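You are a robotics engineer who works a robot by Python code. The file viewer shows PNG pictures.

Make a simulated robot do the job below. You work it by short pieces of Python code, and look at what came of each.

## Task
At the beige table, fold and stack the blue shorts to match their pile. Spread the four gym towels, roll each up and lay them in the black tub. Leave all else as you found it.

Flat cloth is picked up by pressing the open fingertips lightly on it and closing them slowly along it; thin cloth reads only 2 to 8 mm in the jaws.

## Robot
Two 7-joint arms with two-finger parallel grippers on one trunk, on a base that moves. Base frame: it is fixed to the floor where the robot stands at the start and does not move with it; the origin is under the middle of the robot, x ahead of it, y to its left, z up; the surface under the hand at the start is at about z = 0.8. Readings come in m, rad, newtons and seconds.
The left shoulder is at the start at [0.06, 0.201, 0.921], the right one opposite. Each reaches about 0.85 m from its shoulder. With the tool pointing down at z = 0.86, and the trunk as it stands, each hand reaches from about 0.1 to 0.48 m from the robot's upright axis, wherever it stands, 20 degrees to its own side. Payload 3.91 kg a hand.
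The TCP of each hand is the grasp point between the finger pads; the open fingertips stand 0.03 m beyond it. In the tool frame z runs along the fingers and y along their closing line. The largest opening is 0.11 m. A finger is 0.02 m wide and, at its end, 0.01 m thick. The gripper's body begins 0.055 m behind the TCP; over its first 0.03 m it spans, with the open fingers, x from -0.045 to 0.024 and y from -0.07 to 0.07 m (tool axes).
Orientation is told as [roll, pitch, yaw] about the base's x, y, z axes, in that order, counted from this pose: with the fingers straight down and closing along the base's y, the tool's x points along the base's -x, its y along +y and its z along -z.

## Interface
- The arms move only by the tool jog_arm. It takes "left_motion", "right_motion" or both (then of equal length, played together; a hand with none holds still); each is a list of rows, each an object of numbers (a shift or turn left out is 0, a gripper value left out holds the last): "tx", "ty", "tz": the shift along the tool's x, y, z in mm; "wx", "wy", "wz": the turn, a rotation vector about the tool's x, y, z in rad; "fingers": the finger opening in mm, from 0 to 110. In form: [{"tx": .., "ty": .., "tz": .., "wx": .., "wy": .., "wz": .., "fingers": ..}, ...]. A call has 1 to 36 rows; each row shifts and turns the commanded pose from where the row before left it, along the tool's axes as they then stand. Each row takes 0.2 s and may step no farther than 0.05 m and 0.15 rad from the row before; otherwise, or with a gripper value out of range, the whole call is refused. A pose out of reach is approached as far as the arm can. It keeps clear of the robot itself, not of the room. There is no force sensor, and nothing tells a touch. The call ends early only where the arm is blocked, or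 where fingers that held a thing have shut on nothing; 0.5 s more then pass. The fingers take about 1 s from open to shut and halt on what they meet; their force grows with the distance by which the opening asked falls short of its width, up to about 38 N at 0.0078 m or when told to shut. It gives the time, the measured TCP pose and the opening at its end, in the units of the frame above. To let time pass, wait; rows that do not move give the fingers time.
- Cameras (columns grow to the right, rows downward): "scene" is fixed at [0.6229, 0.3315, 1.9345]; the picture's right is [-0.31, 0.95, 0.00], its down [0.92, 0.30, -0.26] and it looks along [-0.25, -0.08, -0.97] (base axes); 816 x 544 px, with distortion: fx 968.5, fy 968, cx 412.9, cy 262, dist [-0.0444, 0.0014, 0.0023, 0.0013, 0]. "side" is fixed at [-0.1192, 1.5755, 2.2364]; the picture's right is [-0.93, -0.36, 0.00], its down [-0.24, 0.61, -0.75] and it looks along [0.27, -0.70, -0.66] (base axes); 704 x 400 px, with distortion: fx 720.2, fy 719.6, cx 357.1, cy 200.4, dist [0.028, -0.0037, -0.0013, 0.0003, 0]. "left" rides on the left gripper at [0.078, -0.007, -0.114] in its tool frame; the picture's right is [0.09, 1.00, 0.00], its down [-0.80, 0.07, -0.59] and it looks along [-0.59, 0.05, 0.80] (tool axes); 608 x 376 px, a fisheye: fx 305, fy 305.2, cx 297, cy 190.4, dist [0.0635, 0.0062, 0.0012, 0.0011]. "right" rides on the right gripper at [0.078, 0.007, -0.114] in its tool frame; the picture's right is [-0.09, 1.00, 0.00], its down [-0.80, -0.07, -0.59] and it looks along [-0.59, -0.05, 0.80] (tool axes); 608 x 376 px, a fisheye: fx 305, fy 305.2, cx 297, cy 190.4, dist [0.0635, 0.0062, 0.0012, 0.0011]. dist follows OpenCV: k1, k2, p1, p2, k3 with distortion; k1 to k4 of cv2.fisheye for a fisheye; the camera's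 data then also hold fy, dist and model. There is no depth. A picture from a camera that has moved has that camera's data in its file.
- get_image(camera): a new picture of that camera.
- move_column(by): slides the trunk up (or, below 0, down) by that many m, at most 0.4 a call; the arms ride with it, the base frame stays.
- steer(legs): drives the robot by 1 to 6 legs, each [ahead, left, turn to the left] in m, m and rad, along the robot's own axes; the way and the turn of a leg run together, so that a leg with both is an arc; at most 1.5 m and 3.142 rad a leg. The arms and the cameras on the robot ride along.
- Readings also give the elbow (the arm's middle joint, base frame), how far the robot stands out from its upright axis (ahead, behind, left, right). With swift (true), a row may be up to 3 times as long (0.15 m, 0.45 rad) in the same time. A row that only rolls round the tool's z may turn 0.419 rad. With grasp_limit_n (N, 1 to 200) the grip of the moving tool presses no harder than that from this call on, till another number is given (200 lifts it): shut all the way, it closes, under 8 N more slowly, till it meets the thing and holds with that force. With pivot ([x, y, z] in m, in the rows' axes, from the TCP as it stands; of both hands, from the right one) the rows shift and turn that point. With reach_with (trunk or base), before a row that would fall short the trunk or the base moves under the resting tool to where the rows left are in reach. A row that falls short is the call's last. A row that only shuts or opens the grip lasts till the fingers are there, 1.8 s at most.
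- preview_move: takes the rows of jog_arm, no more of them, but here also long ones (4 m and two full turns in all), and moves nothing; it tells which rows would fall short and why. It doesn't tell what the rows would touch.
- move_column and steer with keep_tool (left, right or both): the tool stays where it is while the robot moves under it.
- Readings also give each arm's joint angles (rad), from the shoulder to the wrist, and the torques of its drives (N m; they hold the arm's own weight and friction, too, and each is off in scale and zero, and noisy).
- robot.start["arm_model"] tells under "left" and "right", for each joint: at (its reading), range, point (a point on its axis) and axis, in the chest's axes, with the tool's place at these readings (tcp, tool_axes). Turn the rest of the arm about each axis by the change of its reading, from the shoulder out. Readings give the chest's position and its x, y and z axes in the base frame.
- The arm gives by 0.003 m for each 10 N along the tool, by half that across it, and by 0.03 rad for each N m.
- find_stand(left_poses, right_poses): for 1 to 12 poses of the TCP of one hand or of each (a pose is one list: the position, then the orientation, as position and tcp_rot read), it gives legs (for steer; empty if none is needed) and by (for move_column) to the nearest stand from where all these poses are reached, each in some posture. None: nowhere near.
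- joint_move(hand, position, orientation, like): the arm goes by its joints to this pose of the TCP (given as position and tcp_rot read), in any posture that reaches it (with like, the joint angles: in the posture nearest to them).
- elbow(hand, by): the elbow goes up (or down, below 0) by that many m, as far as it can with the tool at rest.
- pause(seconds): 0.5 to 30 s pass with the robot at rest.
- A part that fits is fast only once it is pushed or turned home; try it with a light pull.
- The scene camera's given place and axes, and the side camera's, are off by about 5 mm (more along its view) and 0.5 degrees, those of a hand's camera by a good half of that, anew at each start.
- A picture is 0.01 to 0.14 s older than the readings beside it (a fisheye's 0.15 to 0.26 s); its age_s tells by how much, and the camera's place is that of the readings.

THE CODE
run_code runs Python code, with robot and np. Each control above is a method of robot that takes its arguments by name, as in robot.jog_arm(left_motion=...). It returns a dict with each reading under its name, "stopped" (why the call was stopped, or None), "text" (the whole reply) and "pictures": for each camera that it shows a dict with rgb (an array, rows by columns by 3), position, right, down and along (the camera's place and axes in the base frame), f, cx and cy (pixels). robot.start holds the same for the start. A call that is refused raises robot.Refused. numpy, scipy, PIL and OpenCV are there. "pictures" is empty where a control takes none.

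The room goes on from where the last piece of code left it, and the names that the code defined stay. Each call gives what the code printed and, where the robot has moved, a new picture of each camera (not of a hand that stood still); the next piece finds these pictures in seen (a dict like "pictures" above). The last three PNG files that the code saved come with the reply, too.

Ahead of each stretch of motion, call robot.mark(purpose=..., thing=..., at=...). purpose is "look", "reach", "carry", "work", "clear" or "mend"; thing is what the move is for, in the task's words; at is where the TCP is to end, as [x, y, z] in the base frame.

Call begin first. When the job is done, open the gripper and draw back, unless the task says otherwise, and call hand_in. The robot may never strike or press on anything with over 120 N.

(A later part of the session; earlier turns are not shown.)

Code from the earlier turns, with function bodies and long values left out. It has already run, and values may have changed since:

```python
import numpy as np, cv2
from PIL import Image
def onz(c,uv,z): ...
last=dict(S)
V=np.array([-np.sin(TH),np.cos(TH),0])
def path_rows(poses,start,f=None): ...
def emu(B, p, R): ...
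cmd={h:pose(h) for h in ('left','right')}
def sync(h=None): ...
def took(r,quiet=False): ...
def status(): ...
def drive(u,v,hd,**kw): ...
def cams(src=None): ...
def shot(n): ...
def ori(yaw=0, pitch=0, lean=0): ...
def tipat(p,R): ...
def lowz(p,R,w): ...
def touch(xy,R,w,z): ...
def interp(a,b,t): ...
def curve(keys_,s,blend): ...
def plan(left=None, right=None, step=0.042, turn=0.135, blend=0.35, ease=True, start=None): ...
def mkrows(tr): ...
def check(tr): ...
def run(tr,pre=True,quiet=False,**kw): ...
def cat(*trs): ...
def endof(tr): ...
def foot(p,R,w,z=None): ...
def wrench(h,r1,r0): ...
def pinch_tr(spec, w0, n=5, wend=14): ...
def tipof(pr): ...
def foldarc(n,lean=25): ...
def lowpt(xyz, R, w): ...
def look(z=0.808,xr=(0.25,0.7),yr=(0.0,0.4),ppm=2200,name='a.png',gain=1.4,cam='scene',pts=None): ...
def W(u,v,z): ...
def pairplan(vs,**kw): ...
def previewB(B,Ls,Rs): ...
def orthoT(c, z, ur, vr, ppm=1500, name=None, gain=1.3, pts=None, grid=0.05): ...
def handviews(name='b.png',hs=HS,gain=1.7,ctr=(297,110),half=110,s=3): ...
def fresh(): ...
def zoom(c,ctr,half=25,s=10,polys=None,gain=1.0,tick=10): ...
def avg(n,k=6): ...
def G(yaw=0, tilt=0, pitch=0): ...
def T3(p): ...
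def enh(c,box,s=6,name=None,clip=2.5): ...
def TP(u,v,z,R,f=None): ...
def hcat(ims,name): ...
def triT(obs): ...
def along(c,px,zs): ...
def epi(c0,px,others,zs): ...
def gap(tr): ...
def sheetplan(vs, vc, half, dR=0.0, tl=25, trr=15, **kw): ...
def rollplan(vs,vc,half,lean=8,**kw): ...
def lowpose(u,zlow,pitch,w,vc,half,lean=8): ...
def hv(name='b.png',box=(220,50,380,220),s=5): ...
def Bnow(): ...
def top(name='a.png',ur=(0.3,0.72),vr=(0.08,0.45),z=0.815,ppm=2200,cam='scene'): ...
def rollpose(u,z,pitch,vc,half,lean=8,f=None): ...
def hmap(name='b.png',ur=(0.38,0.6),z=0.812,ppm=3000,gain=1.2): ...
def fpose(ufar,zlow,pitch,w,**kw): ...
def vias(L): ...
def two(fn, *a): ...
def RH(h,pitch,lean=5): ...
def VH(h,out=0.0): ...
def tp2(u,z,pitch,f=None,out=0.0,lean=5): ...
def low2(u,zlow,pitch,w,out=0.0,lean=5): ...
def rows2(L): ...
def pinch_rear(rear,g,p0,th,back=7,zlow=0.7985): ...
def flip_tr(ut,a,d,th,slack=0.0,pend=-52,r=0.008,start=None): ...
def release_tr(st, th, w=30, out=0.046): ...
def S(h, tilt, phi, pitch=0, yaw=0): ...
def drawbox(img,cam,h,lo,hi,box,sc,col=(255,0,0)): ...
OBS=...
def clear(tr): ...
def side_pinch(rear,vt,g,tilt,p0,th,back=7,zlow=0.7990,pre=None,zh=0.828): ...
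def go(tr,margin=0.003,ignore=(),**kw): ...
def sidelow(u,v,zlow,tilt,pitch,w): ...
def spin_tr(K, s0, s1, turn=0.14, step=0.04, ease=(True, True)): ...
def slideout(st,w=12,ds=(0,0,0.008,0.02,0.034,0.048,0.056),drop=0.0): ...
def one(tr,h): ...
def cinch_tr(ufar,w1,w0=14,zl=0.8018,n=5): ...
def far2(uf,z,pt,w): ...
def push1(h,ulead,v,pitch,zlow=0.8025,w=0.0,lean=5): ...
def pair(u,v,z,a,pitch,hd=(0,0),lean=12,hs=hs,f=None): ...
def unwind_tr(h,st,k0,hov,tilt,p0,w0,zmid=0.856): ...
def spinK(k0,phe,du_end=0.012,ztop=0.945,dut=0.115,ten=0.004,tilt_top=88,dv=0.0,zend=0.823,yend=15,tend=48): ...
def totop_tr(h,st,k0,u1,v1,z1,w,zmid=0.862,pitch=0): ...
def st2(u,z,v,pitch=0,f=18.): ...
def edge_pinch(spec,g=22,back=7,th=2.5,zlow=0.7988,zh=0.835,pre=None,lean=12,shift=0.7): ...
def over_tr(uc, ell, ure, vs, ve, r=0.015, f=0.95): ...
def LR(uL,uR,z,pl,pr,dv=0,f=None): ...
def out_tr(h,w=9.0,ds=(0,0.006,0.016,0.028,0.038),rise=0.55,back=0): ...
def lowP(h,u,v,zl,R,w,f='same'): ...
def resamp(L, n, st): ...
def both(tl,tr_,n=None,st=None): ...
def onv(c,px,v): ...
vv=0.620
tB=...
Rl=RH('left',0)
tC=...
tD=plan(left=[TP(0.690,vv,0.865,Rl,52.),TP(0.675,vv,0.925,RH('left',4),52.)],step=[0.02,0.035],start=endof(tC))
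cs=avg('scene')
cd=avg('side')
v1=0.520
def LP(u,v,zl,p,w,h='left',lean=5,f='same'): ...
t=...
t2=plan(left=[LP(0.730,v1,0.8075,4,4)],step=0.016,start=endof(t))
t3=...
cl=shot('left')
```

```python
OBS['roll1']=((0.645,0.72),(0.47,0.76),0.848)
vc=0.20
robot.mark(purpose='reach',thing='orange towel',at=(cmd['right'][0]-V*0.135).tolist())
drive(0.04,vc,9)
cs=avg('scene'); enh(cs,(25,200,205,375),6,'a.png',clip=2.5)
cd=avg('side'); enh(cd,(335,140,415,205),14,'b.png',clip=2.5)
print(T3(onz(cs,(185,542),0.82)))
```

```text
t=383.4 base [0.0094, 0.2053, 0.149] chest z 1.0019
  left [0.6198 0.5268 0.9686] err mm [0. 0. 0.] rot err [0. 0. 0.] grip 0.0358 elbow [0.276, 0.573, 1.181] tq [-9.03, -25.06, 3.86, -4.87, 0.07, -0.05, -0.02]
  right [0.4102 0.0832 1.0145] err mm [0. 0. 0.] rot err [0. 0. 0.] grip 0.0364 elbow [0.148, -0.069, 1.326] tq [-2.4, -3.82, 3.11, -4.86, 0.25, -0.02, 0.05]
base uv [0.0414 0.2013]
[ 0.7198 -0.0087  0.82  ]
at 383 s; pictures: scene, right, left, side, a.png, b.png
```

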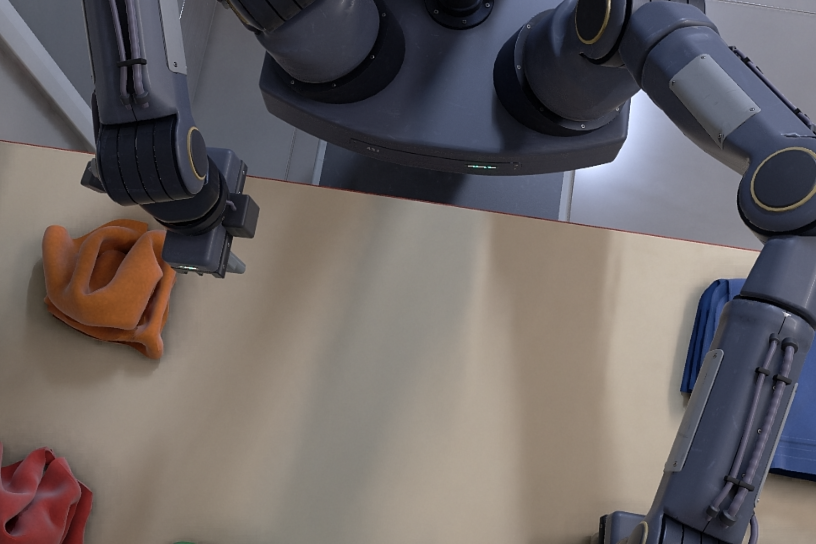

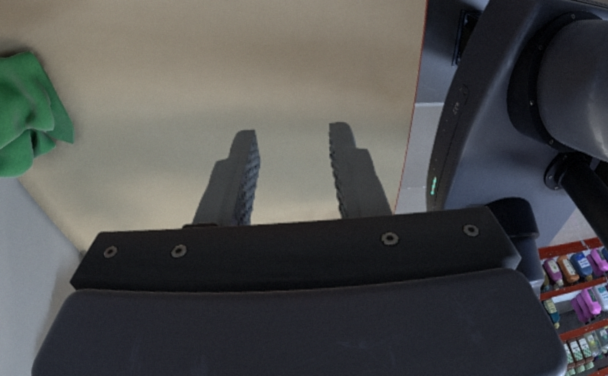

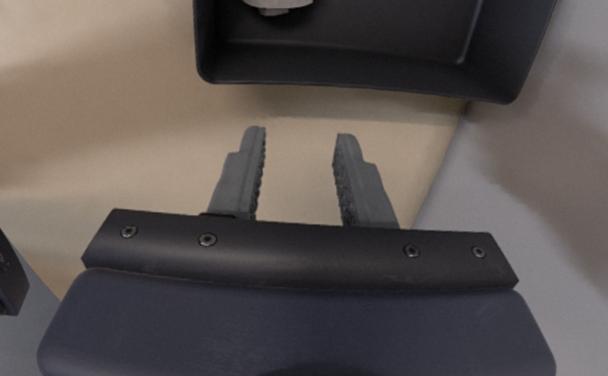

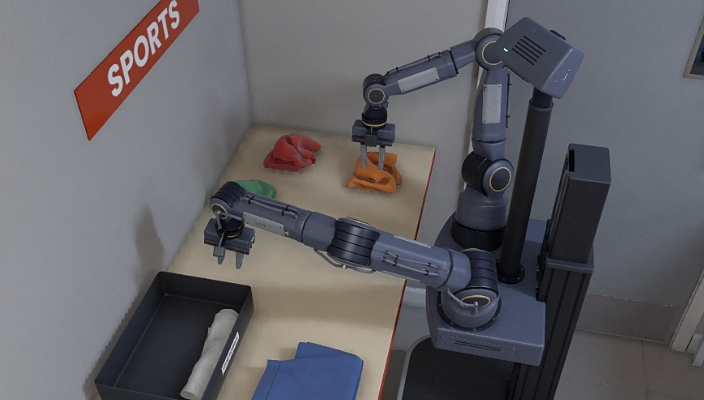

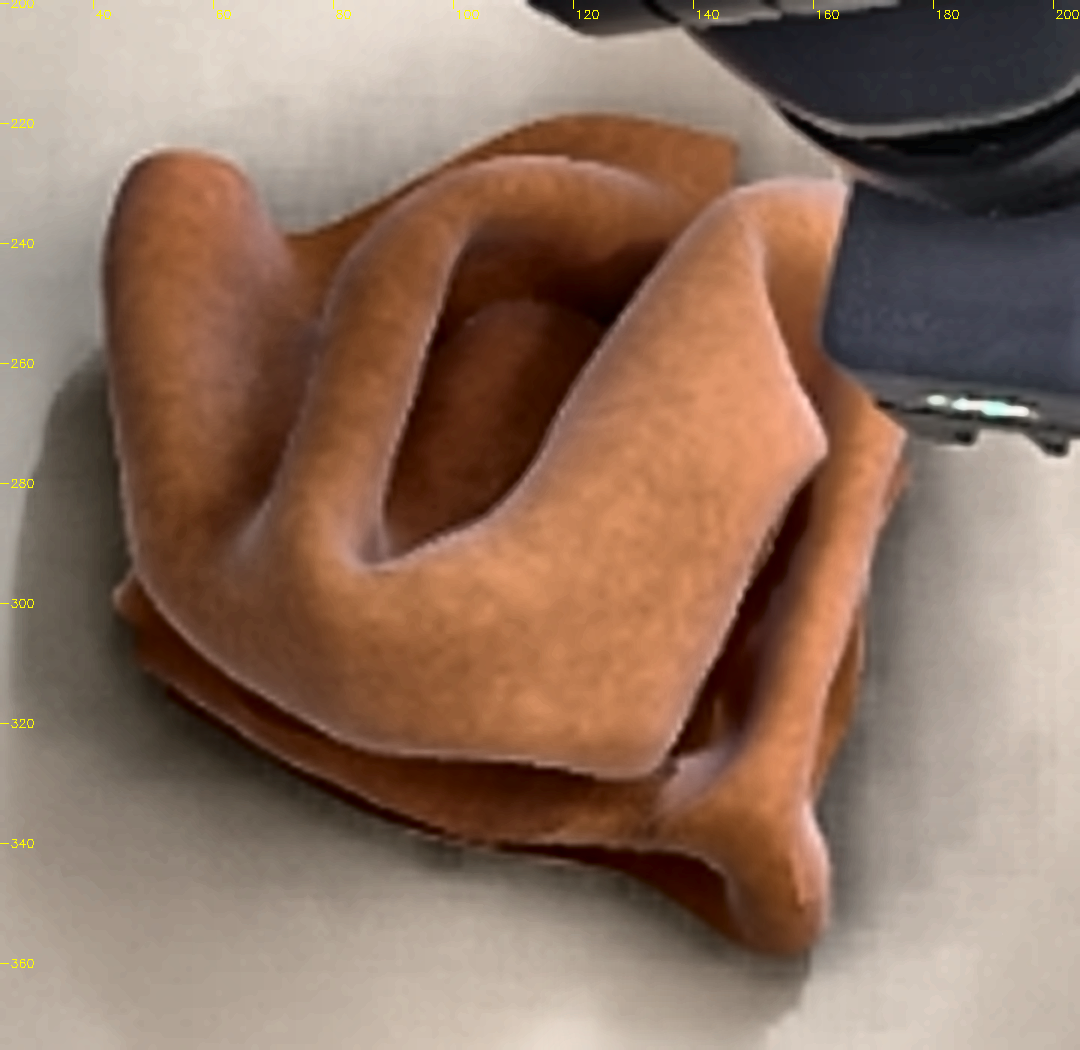

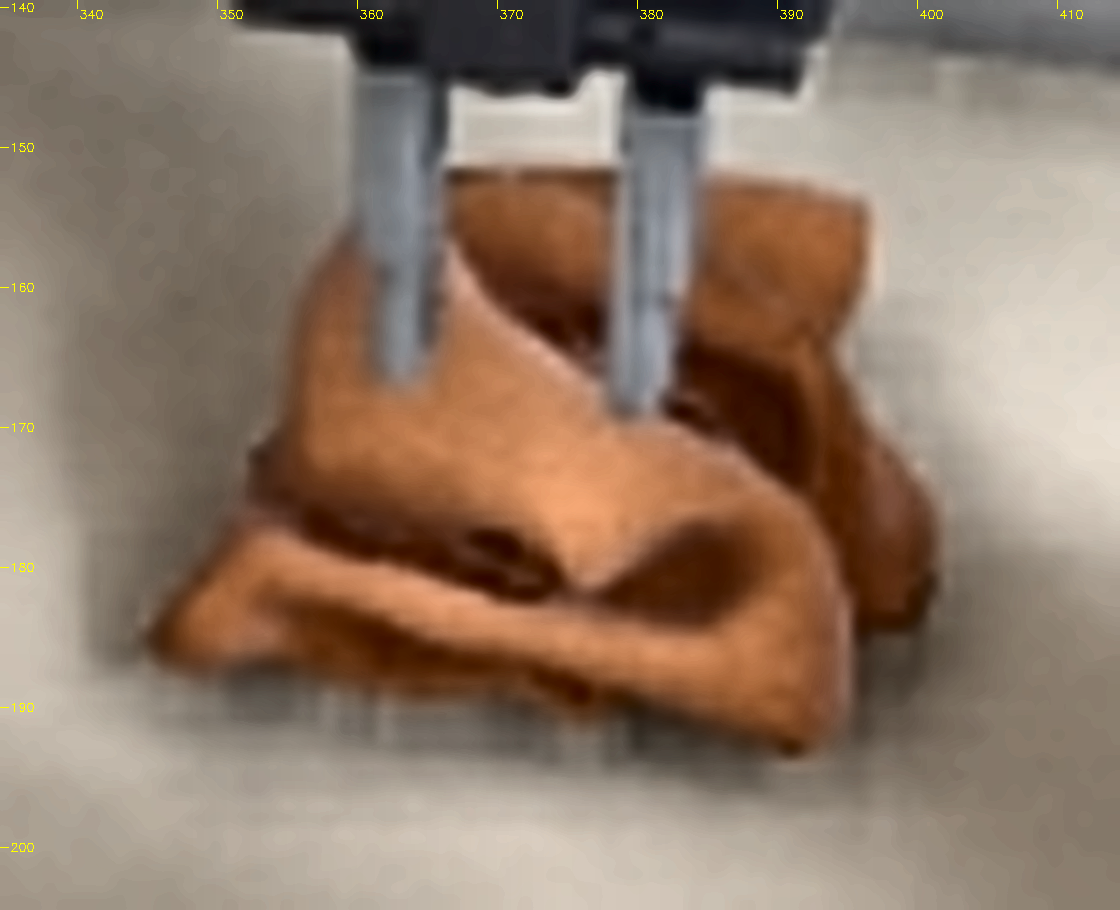

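```python
for nm,a,b in [('corner',(162,275),(376,181.8)),('edgeN',(149,240),(386,176)),('edgeF',(136,326),(356.5,174)),('edge mid',(152,290),(370,177.5)),('edge mid2',(154,260),(380,178)),('ridge',(169,275),(376,184.5)),('bottom',(147,223),(400,184)),('fold',(183,240),(391,193)),('top',(85,294),(365,156))]:
    print(nm,triT([(cs,a),(cd,b)]))
```

```text
corner (array([ 0.4267, -0.0961,  0.8323]), [[-0.1, -0.4], [-0.2, 0.1]])
edgeN (array([ 0.3952, -0.113 ,  0.8495]), [[1.0, 3.0], [1.1, -0.5]])
edgeF (array([ 0.4917, -0.1108,  0.8398]), [[-0.3, -1.0], [-0.4, 0.1]])
edge mid (array([ 0.4473, -0.1014,  0.841 ]), [[-0.3, -1.0], [-0.4, 0.1]])
edge mid2 (array([ 0.4144, -0.1051,  0.8432]), [[0.3, 1.1], [0.4, -0.2]])
ridge (array([ 0.4248, -0.089 ,  0.8278]), [[-0.0, -0.1], [-0.0, 0.0]])
bottom (array([ 0.358 , -0.1381,  0.8015]), [[-0.2, -0.6], [-0.2, 0.1]])
fold (array([ 0.3756, -0.0875,  0.8047]), [[0.4, 1.1], [0.4, -0.2]])
top (array([ 0.4731, -0.1636,  0.8748]), [[0.6, 1.8], [0.6, -0.3]])
at 383 s; pictures: none, as the robot has not moved
```

```python
OBS['orange']=((0.385,0.525),(-0.265,-0.08),0.878)
t=plan(left=[TP(0.60,0.385,1.0,G(-90,38,4),44.),TP(0.52,0.36,1.05,G(-86,70,0),44.)],
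       right=[TP(0.365,-0.09,0.93,RH('right',10),34.),TP(0.356,-0.150,0.858,RH('right',16),34.)],step=0.042)
robot.mark(purpose='reach',thing='orange towel',at=t['right'][-1][0].tolist())
go(t)
cr=shot('right'); Image.fromarray(cv2.resize(cr['rgb'],None,fx=2,fy=2,interpolation=cv2.INTER_CUBIC)).save('a.png')
orthoT(cr,0.804,(0.31,0.45),(-0.22,-0.06),5000,'b.png',gain=1.3,grid=0.01)
```

```text
clearance {}
t=385.9 base [0.0094, 0.2052, 0.149] chest z 1.002
  left [0.4503 0.4648 1.0599] err mm [-0.6  0.4 -0.4] rot err [-0.003 -0.004  0.001] grip 0.0438 elbow [0.1, 0.694, 1.178] tq [-5.24, -19.09, 6.7, -3.67, 1.12, -0.03, 0.0]
  right [ 0.367  -0.0964  0.8871] err mm [-0.4 -0.1  0.4] rot err [0.001 0.005 0.004] grip 0.0335 elbow [0.108, -0.107, 1.318] tq [-1.18, -0.6, 3.47, -3.58, 0.08, -0.17, 0.08]
at 386 s; pictures: scene, right, left, side, a.png, b.png
```

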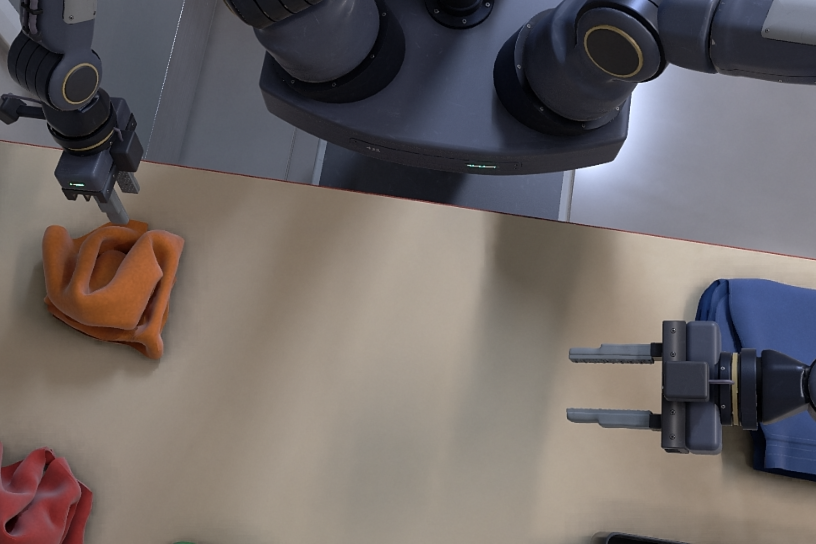

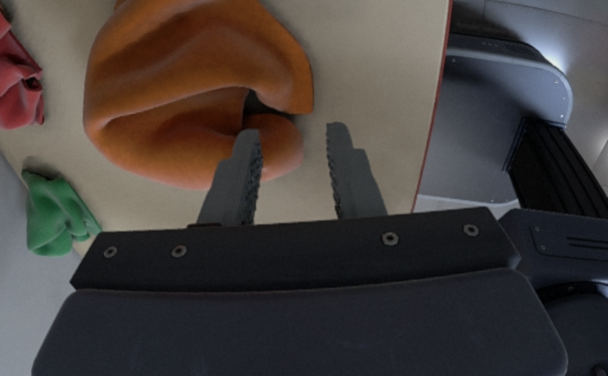

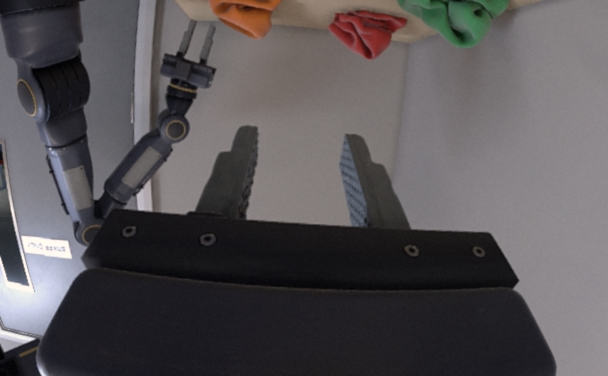

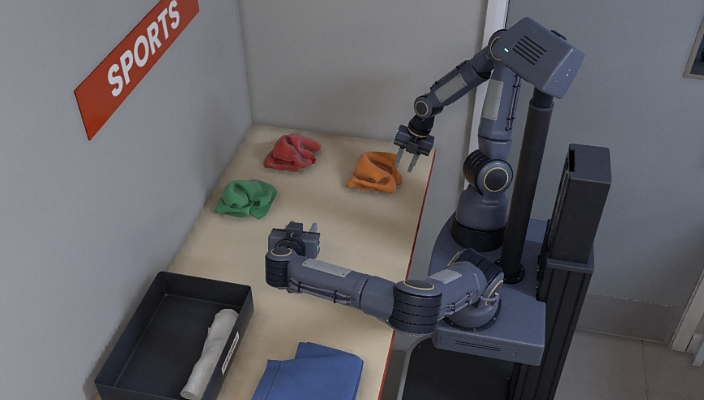

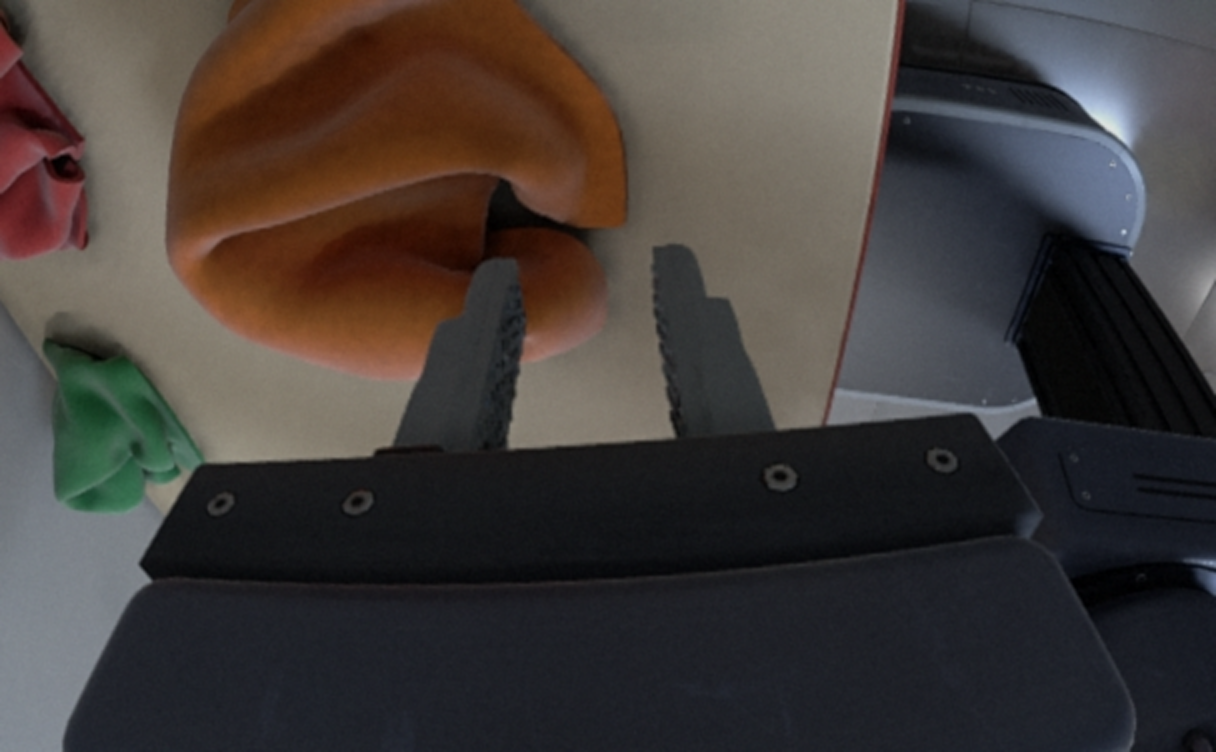

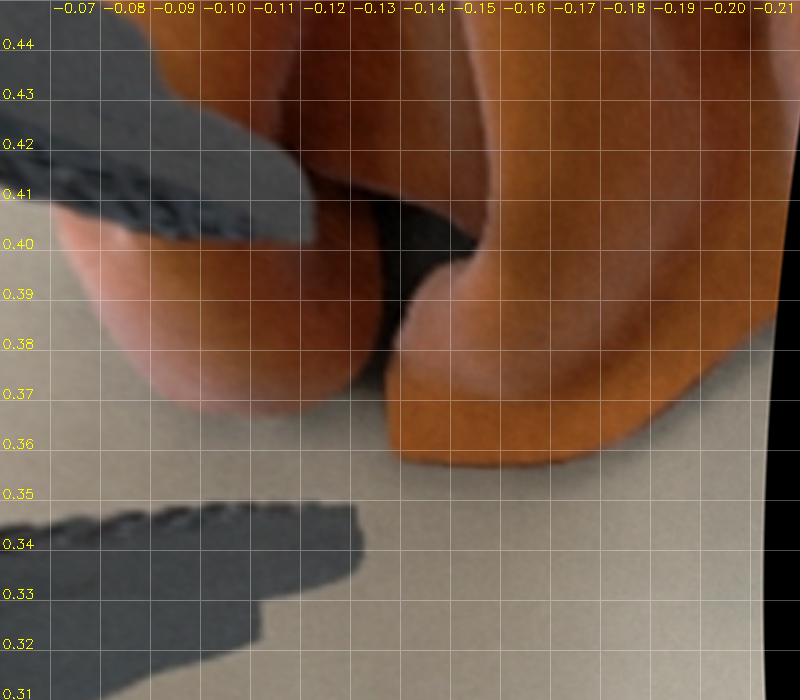

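```python
t1,t2=edge_pinch({'right':((0.357,-0.150),(1,0),0,12)},g=24,back=7,zh=0.83,lean=5)
robot.mark(purpose='reach',thing='orange towel',at=t2['right'][-1][0].tolist())
go(t1,ignore=('table','orange'),quiet=True)
c1=shot('right')
go(t2,ignore=('table','orange'))
hcat([enh(c1,(180,20,420,220),3,clip=1.5),enh(shot('right'),(180,20,420,220),3,clip=1.5)],'a.png')
```

```text
clearance {('right', 'orange'): (0.02, 3)}
clearance {('right', 'orange'): (0.016, 4)}
t=389.0 base [0.0094, 0.2052, 0.149] chest z 1.0022
  left [0.4503 0.4652 1.0597] err mm [-0.6  0.8 -0.6] rot err [-0.001 -0.003 -0.001] grip 0.0438 elbow [0.1, 0.694, 1.178] tq [-5.56, -18.83, 6.06, -3.64, 1.06, 0.07, 0.02]
  right [ 0.3876 -0.0924  0.8335] err mm [-1.   0.6  1.8] rot err [-0.004  0.001 -0.004] grip 0.0049 elbow [0.214, -0.065, 1.311] tq [-2.72, -4.13, 1.39, -2.7, 0.05, -0.1, 0.04]
at 389 s; pictures: scene, right, side, a.png
```

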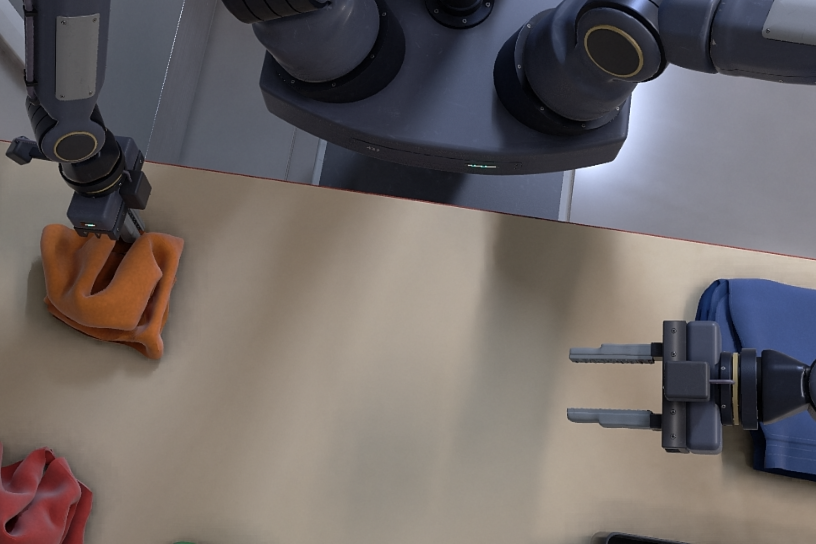

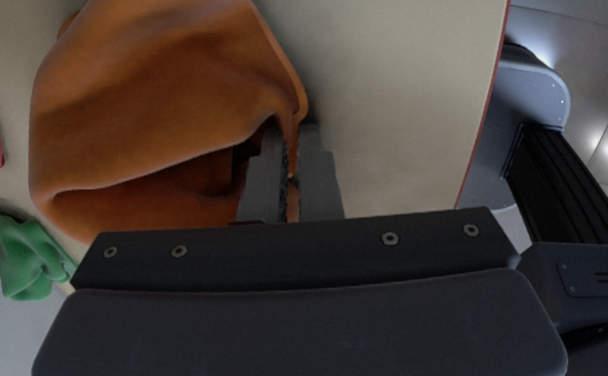

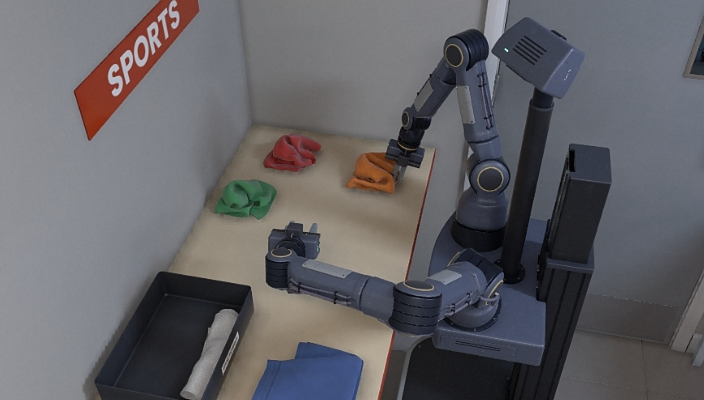

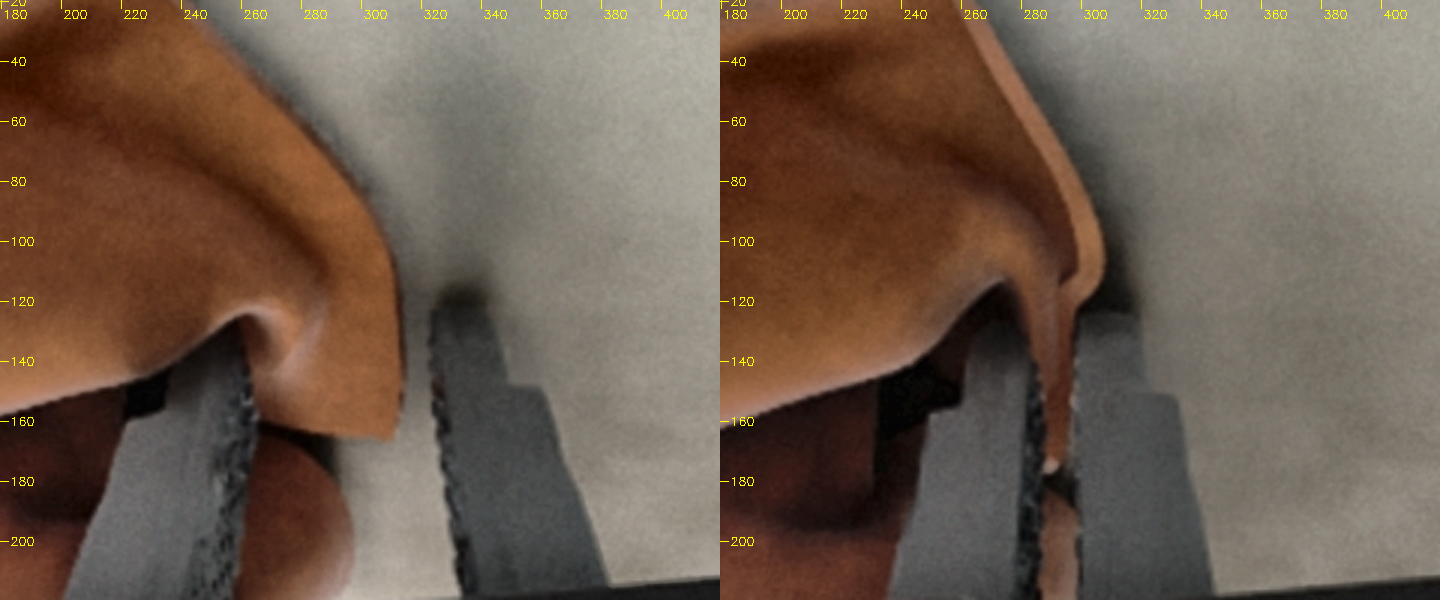

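```python
t=plan(right=[TP(0.385,-0.135,0.90,RH('right',15)),TP(0.48,-0.03,1.10,G(90,3,42)),TP(0.55,0.11,1.262,G(90,0,62))],step=[0.03,0.042,0.038])
del OBS['orange']
robot.mark(purpose='work',thing='orange towel',at=t['right'][-1][0].tolist())
go(t,ignore=('table',))
cs=shot('scene'); cd=shot('side'); cl=shot('left')
hcat([enh(cs,(180,200,500,480),3,clip=1.5),enh(cd,(270,40,400,260),4,clip=1.5)],'a.png')
Image.fromarray(cv2.resize(cl['rgb'][::-1,::-1],None,fx=2,fy=2,interpolation=cv2.INTER_CUBIC)).save('b.png')
```

```text
clearance {}
t=392.8 base [0.0094, 0.2052, 0.149] chest z 1.0022
  left [0.4503 0.4654 1.0596] err mm [-0.6  1.  -0.7] rot err [-0.001 -0.003 -0.001] grip 0.0438 elbow [0.1, 0.694, 1.178] tq [-5.42, -18.59, 6.27, -3.99, 1.01, 0.13, 0.0]
  right [0.5001 0.1911 1.2764] err mm [0.2 0.6 0.3] rot err [-0.     0.002  0.   ] grip 0.0048 elbow [0.13, -0.082, 1.325] tq [-2.13, -3.29, 3.43, -6.21, -1.15, -0.85, 0.02]
at 393 s; pictures: scene, right, side, a.png, b.png
```

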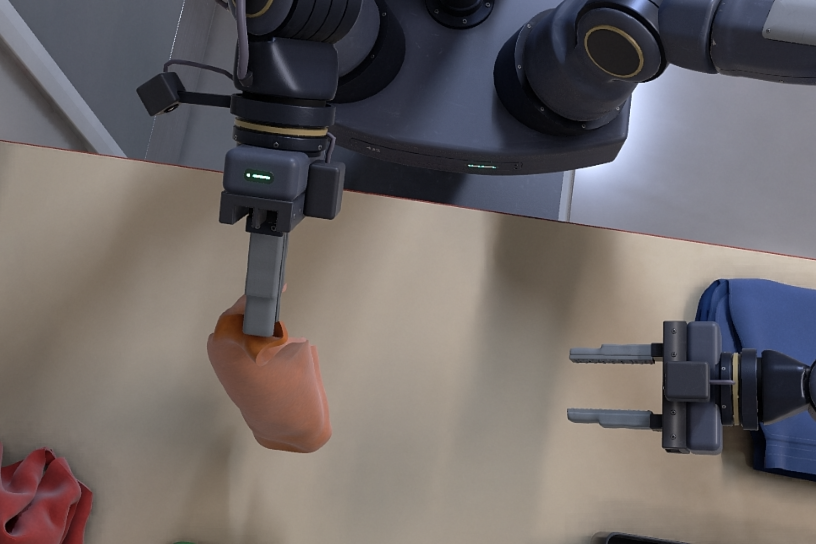

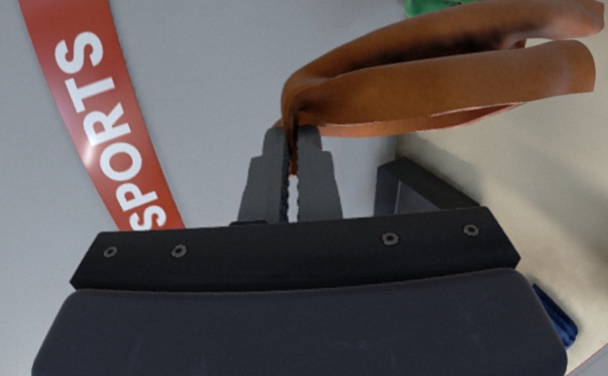

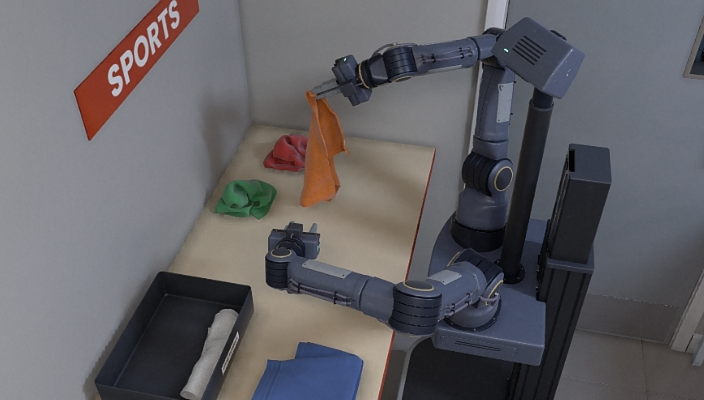

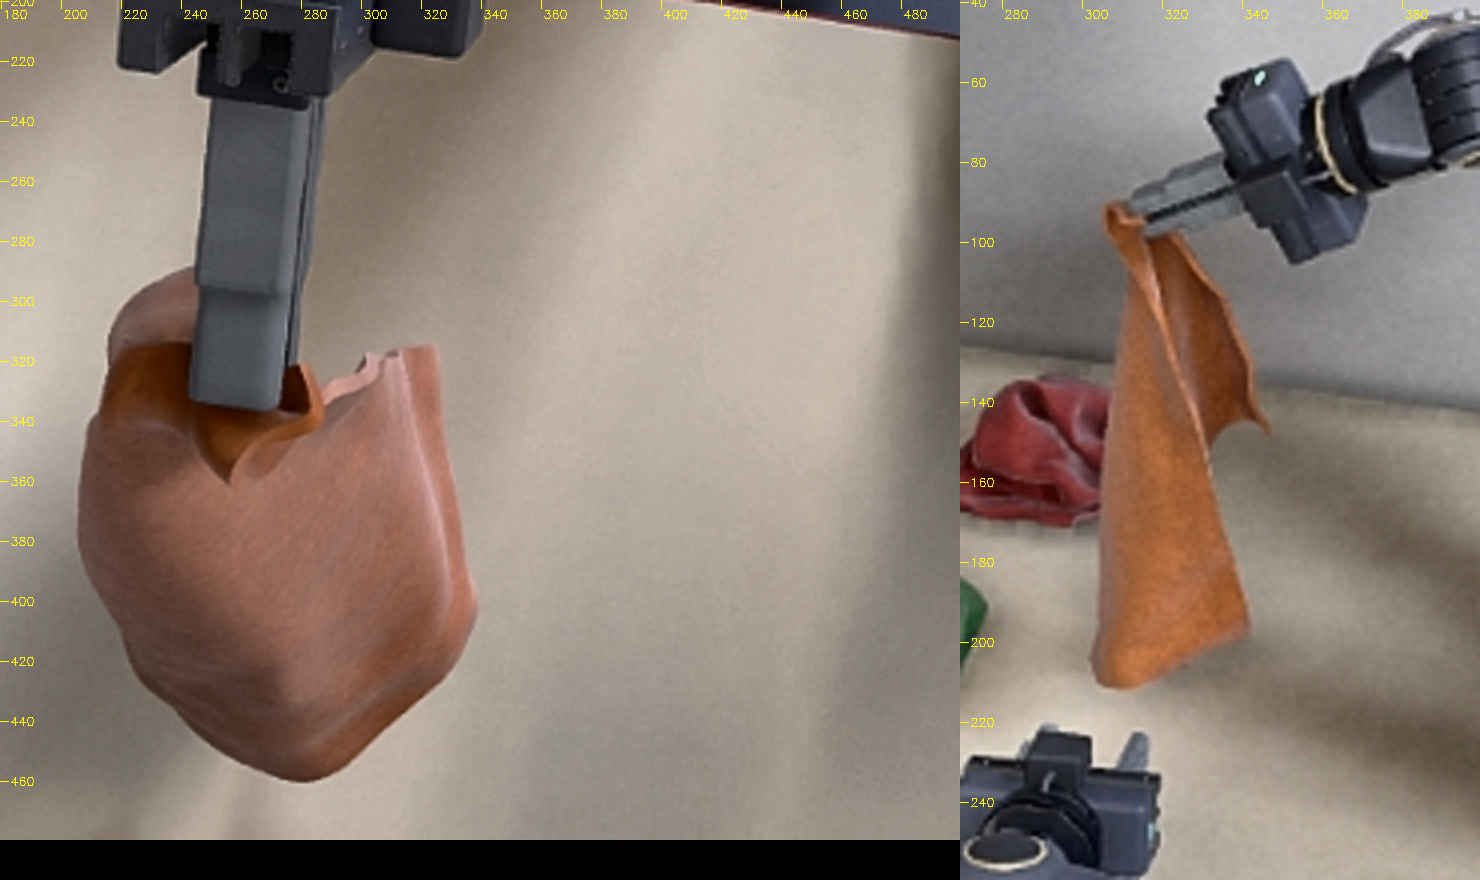

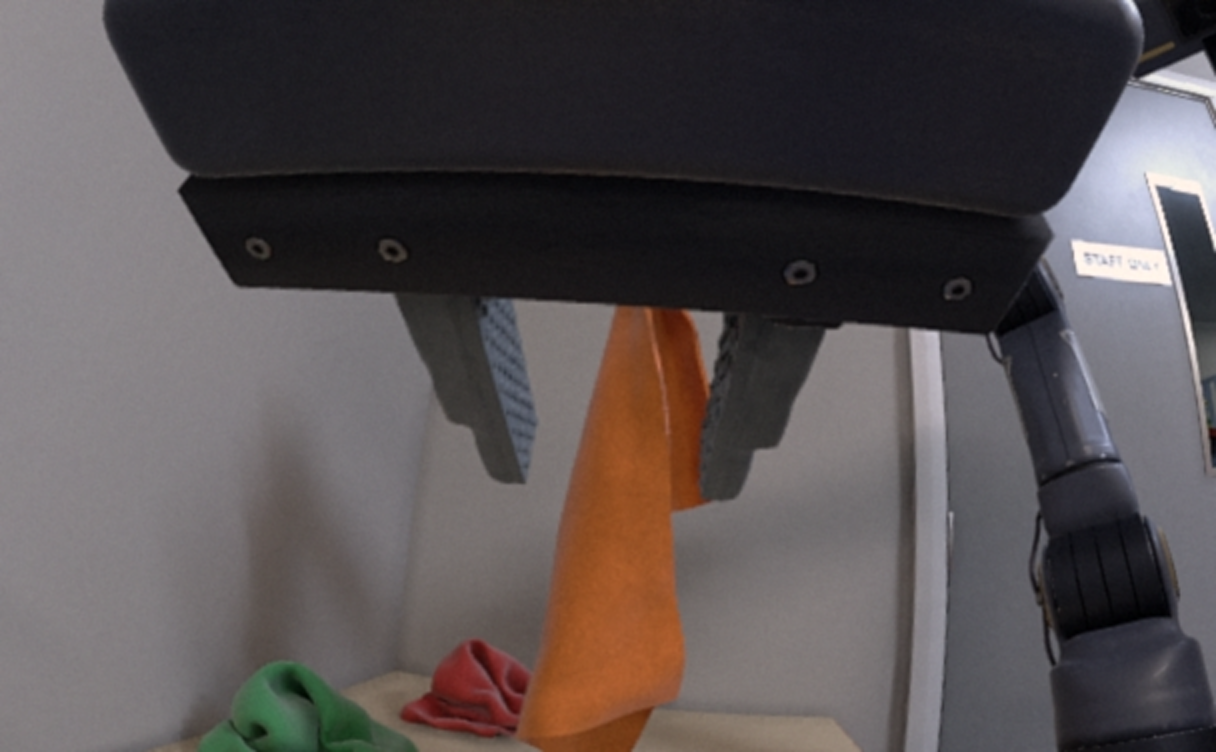

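```python
print(last['right_joint angles'])
K={'right':[(0,0,0,62,0,0.55,0.11,1.262),(1,90,0,56,0,0.552,0.115,1.268),(2,180,0,60,0,0.555,0.12,1.245)]}
t=spin_tr(K,0,2,turn=0.28)
print(len(t['right']),check(t))
robot.mark(purpose='work',thing='orange towel',at=t['right'][-1][0].tolist())
go(t,swift=True)
print(last['right_joint angles'])
def look3():
    global cs,cd,cl
    cs=shot('scene'); cd=shot('side'); cl=shot('left')
    hcat([enh(cs,(180,200,500,480),3,clip=1.5),enh(cd,(270,40,400,260),4,clip=1.5)],'a.png')
    enh(cl,(170,0,430,230),4,'b.png',clip=1.5)
look3()
```

```text
[-0.86, 0.07, -0.094, 1.588, -1.065, 0.972, -0.614]
13 every row is in reach
clearance {}
t=400.2 base [0.0094, 0.2052, 0.149] chest z 1.0022
  left [0.4503 0.4655 1.0595] err mm [-0.6  1.1 -0.8] rot err [-0.003 -0.004 -0.001] grip 0.0438 elbow [0.1, 0.694, 1.178] tq [-5.18, -19.05, 6.13, -3.68, 1.06, 0.11, 0.01]
  right [0.5039 0.2021 1.2599] err mm [ 0.2  0.8 -0.1] rot err [-0.     0.001  0.002] grip 0.0049 elbow [0.135, -0.0699, 1.328] tq [-1.97, -4.22, 3.03, -6.28, -0.76, -0.88, 0.22]
[-0.929, 0.106, -0.18, 1.592, -1.037, 0.956, 2.536]
at 401 s; pictures: scene, right, side, a.png, b.png
```

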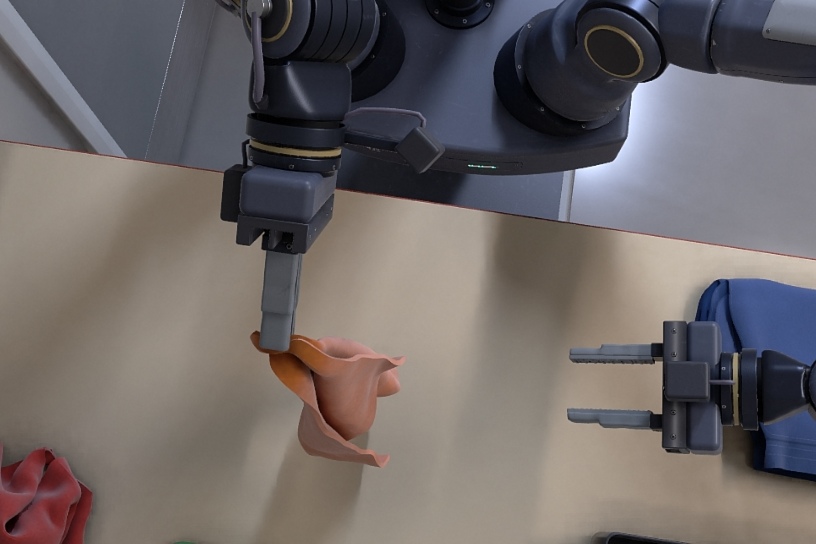

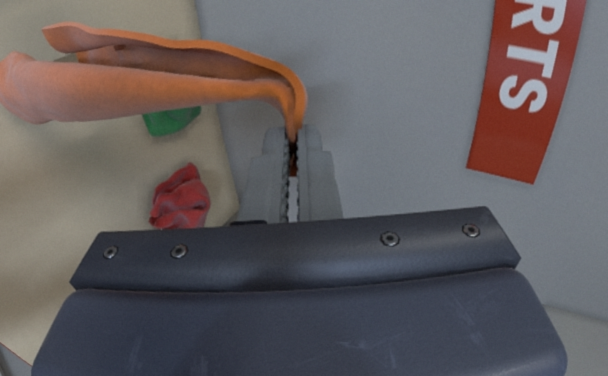

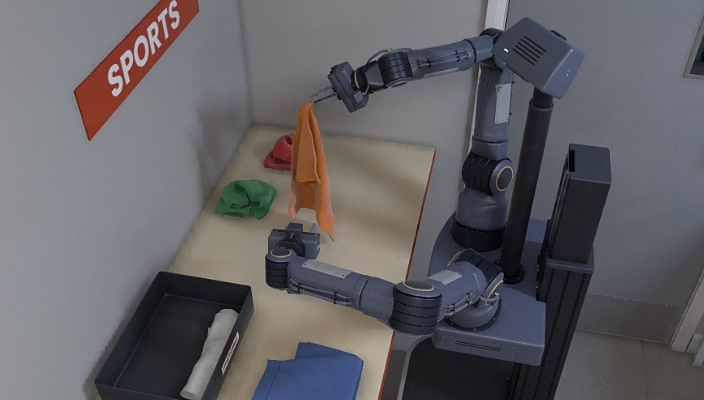

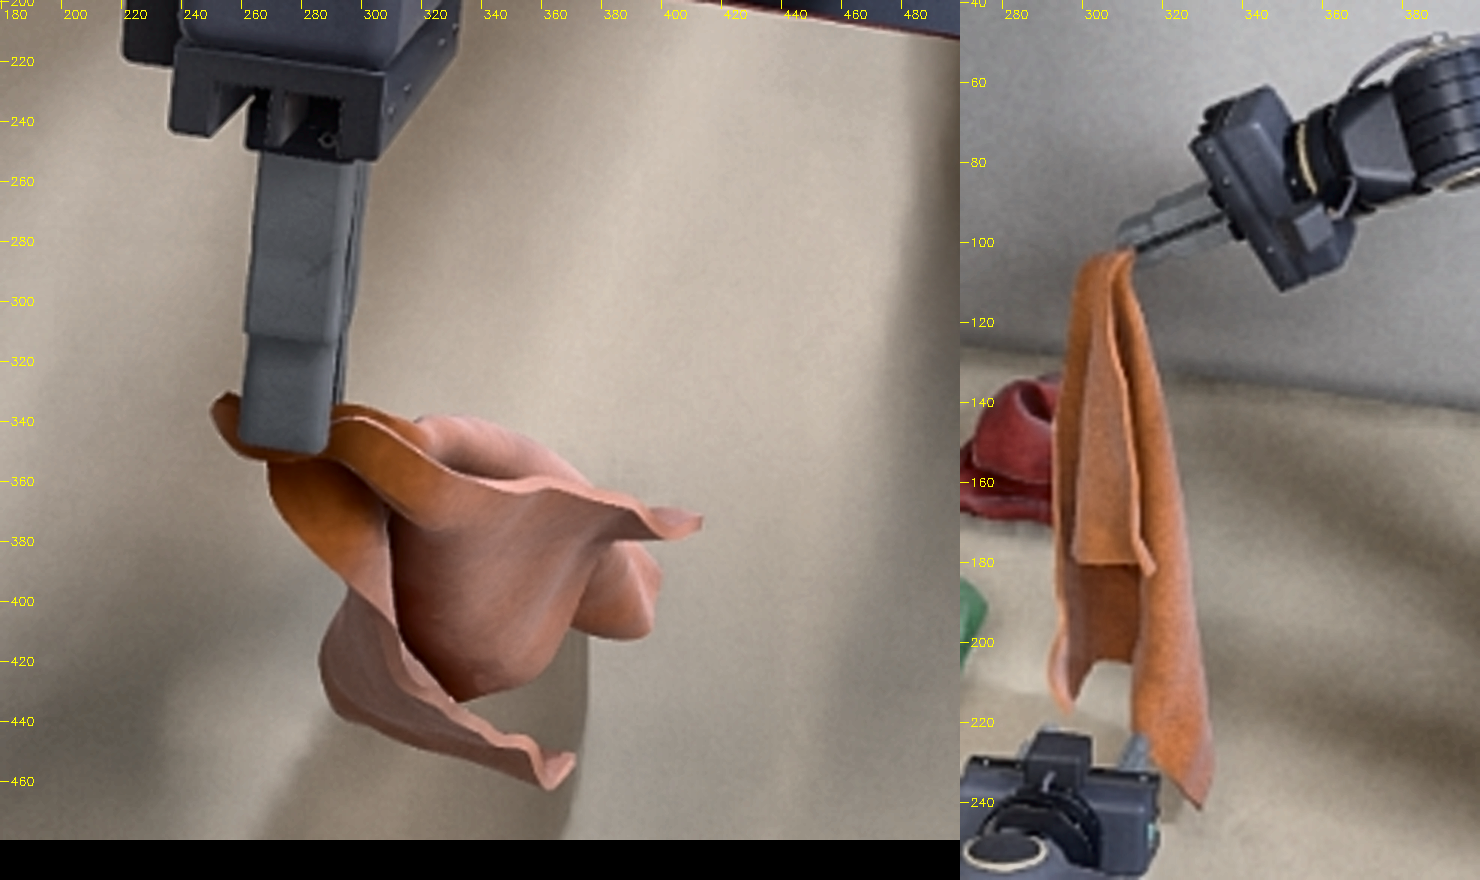

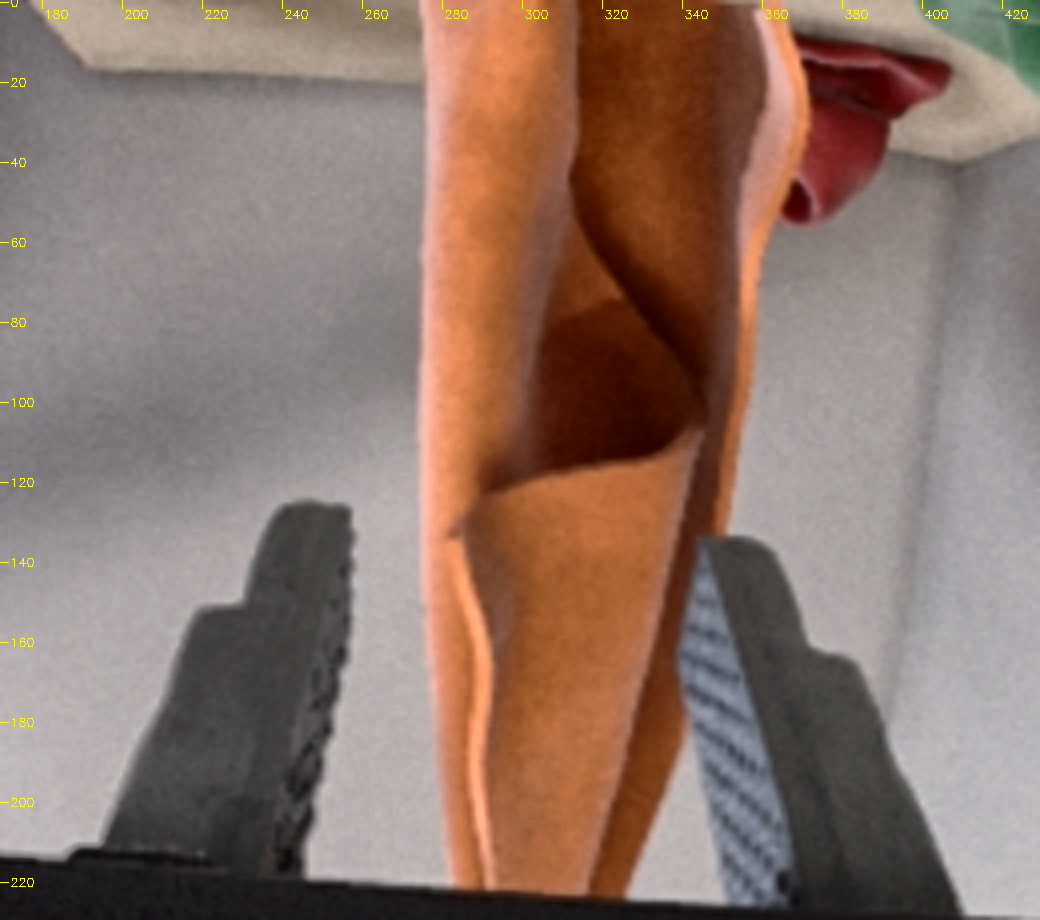

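```python
print(triT([(cs,(413,373)),(cd,(318,183))]))
took(robot.pause(seconds=1.5),True)
ims=[]
import time
for k in range(3):
    c=shot('scene'); ims.append(enh(c,(320,320,440,480),4,clip=1.0)); time.sleep(0.2)
hcat(ims,'c.png')
look3()
```

```text
(array([0.5274, 0.2152, 1.0609]), [[-1.5, -5.8], [-2.1, 0.5]])
at 406 s; pictures: scene, side, c.png, a.png, b.png
```

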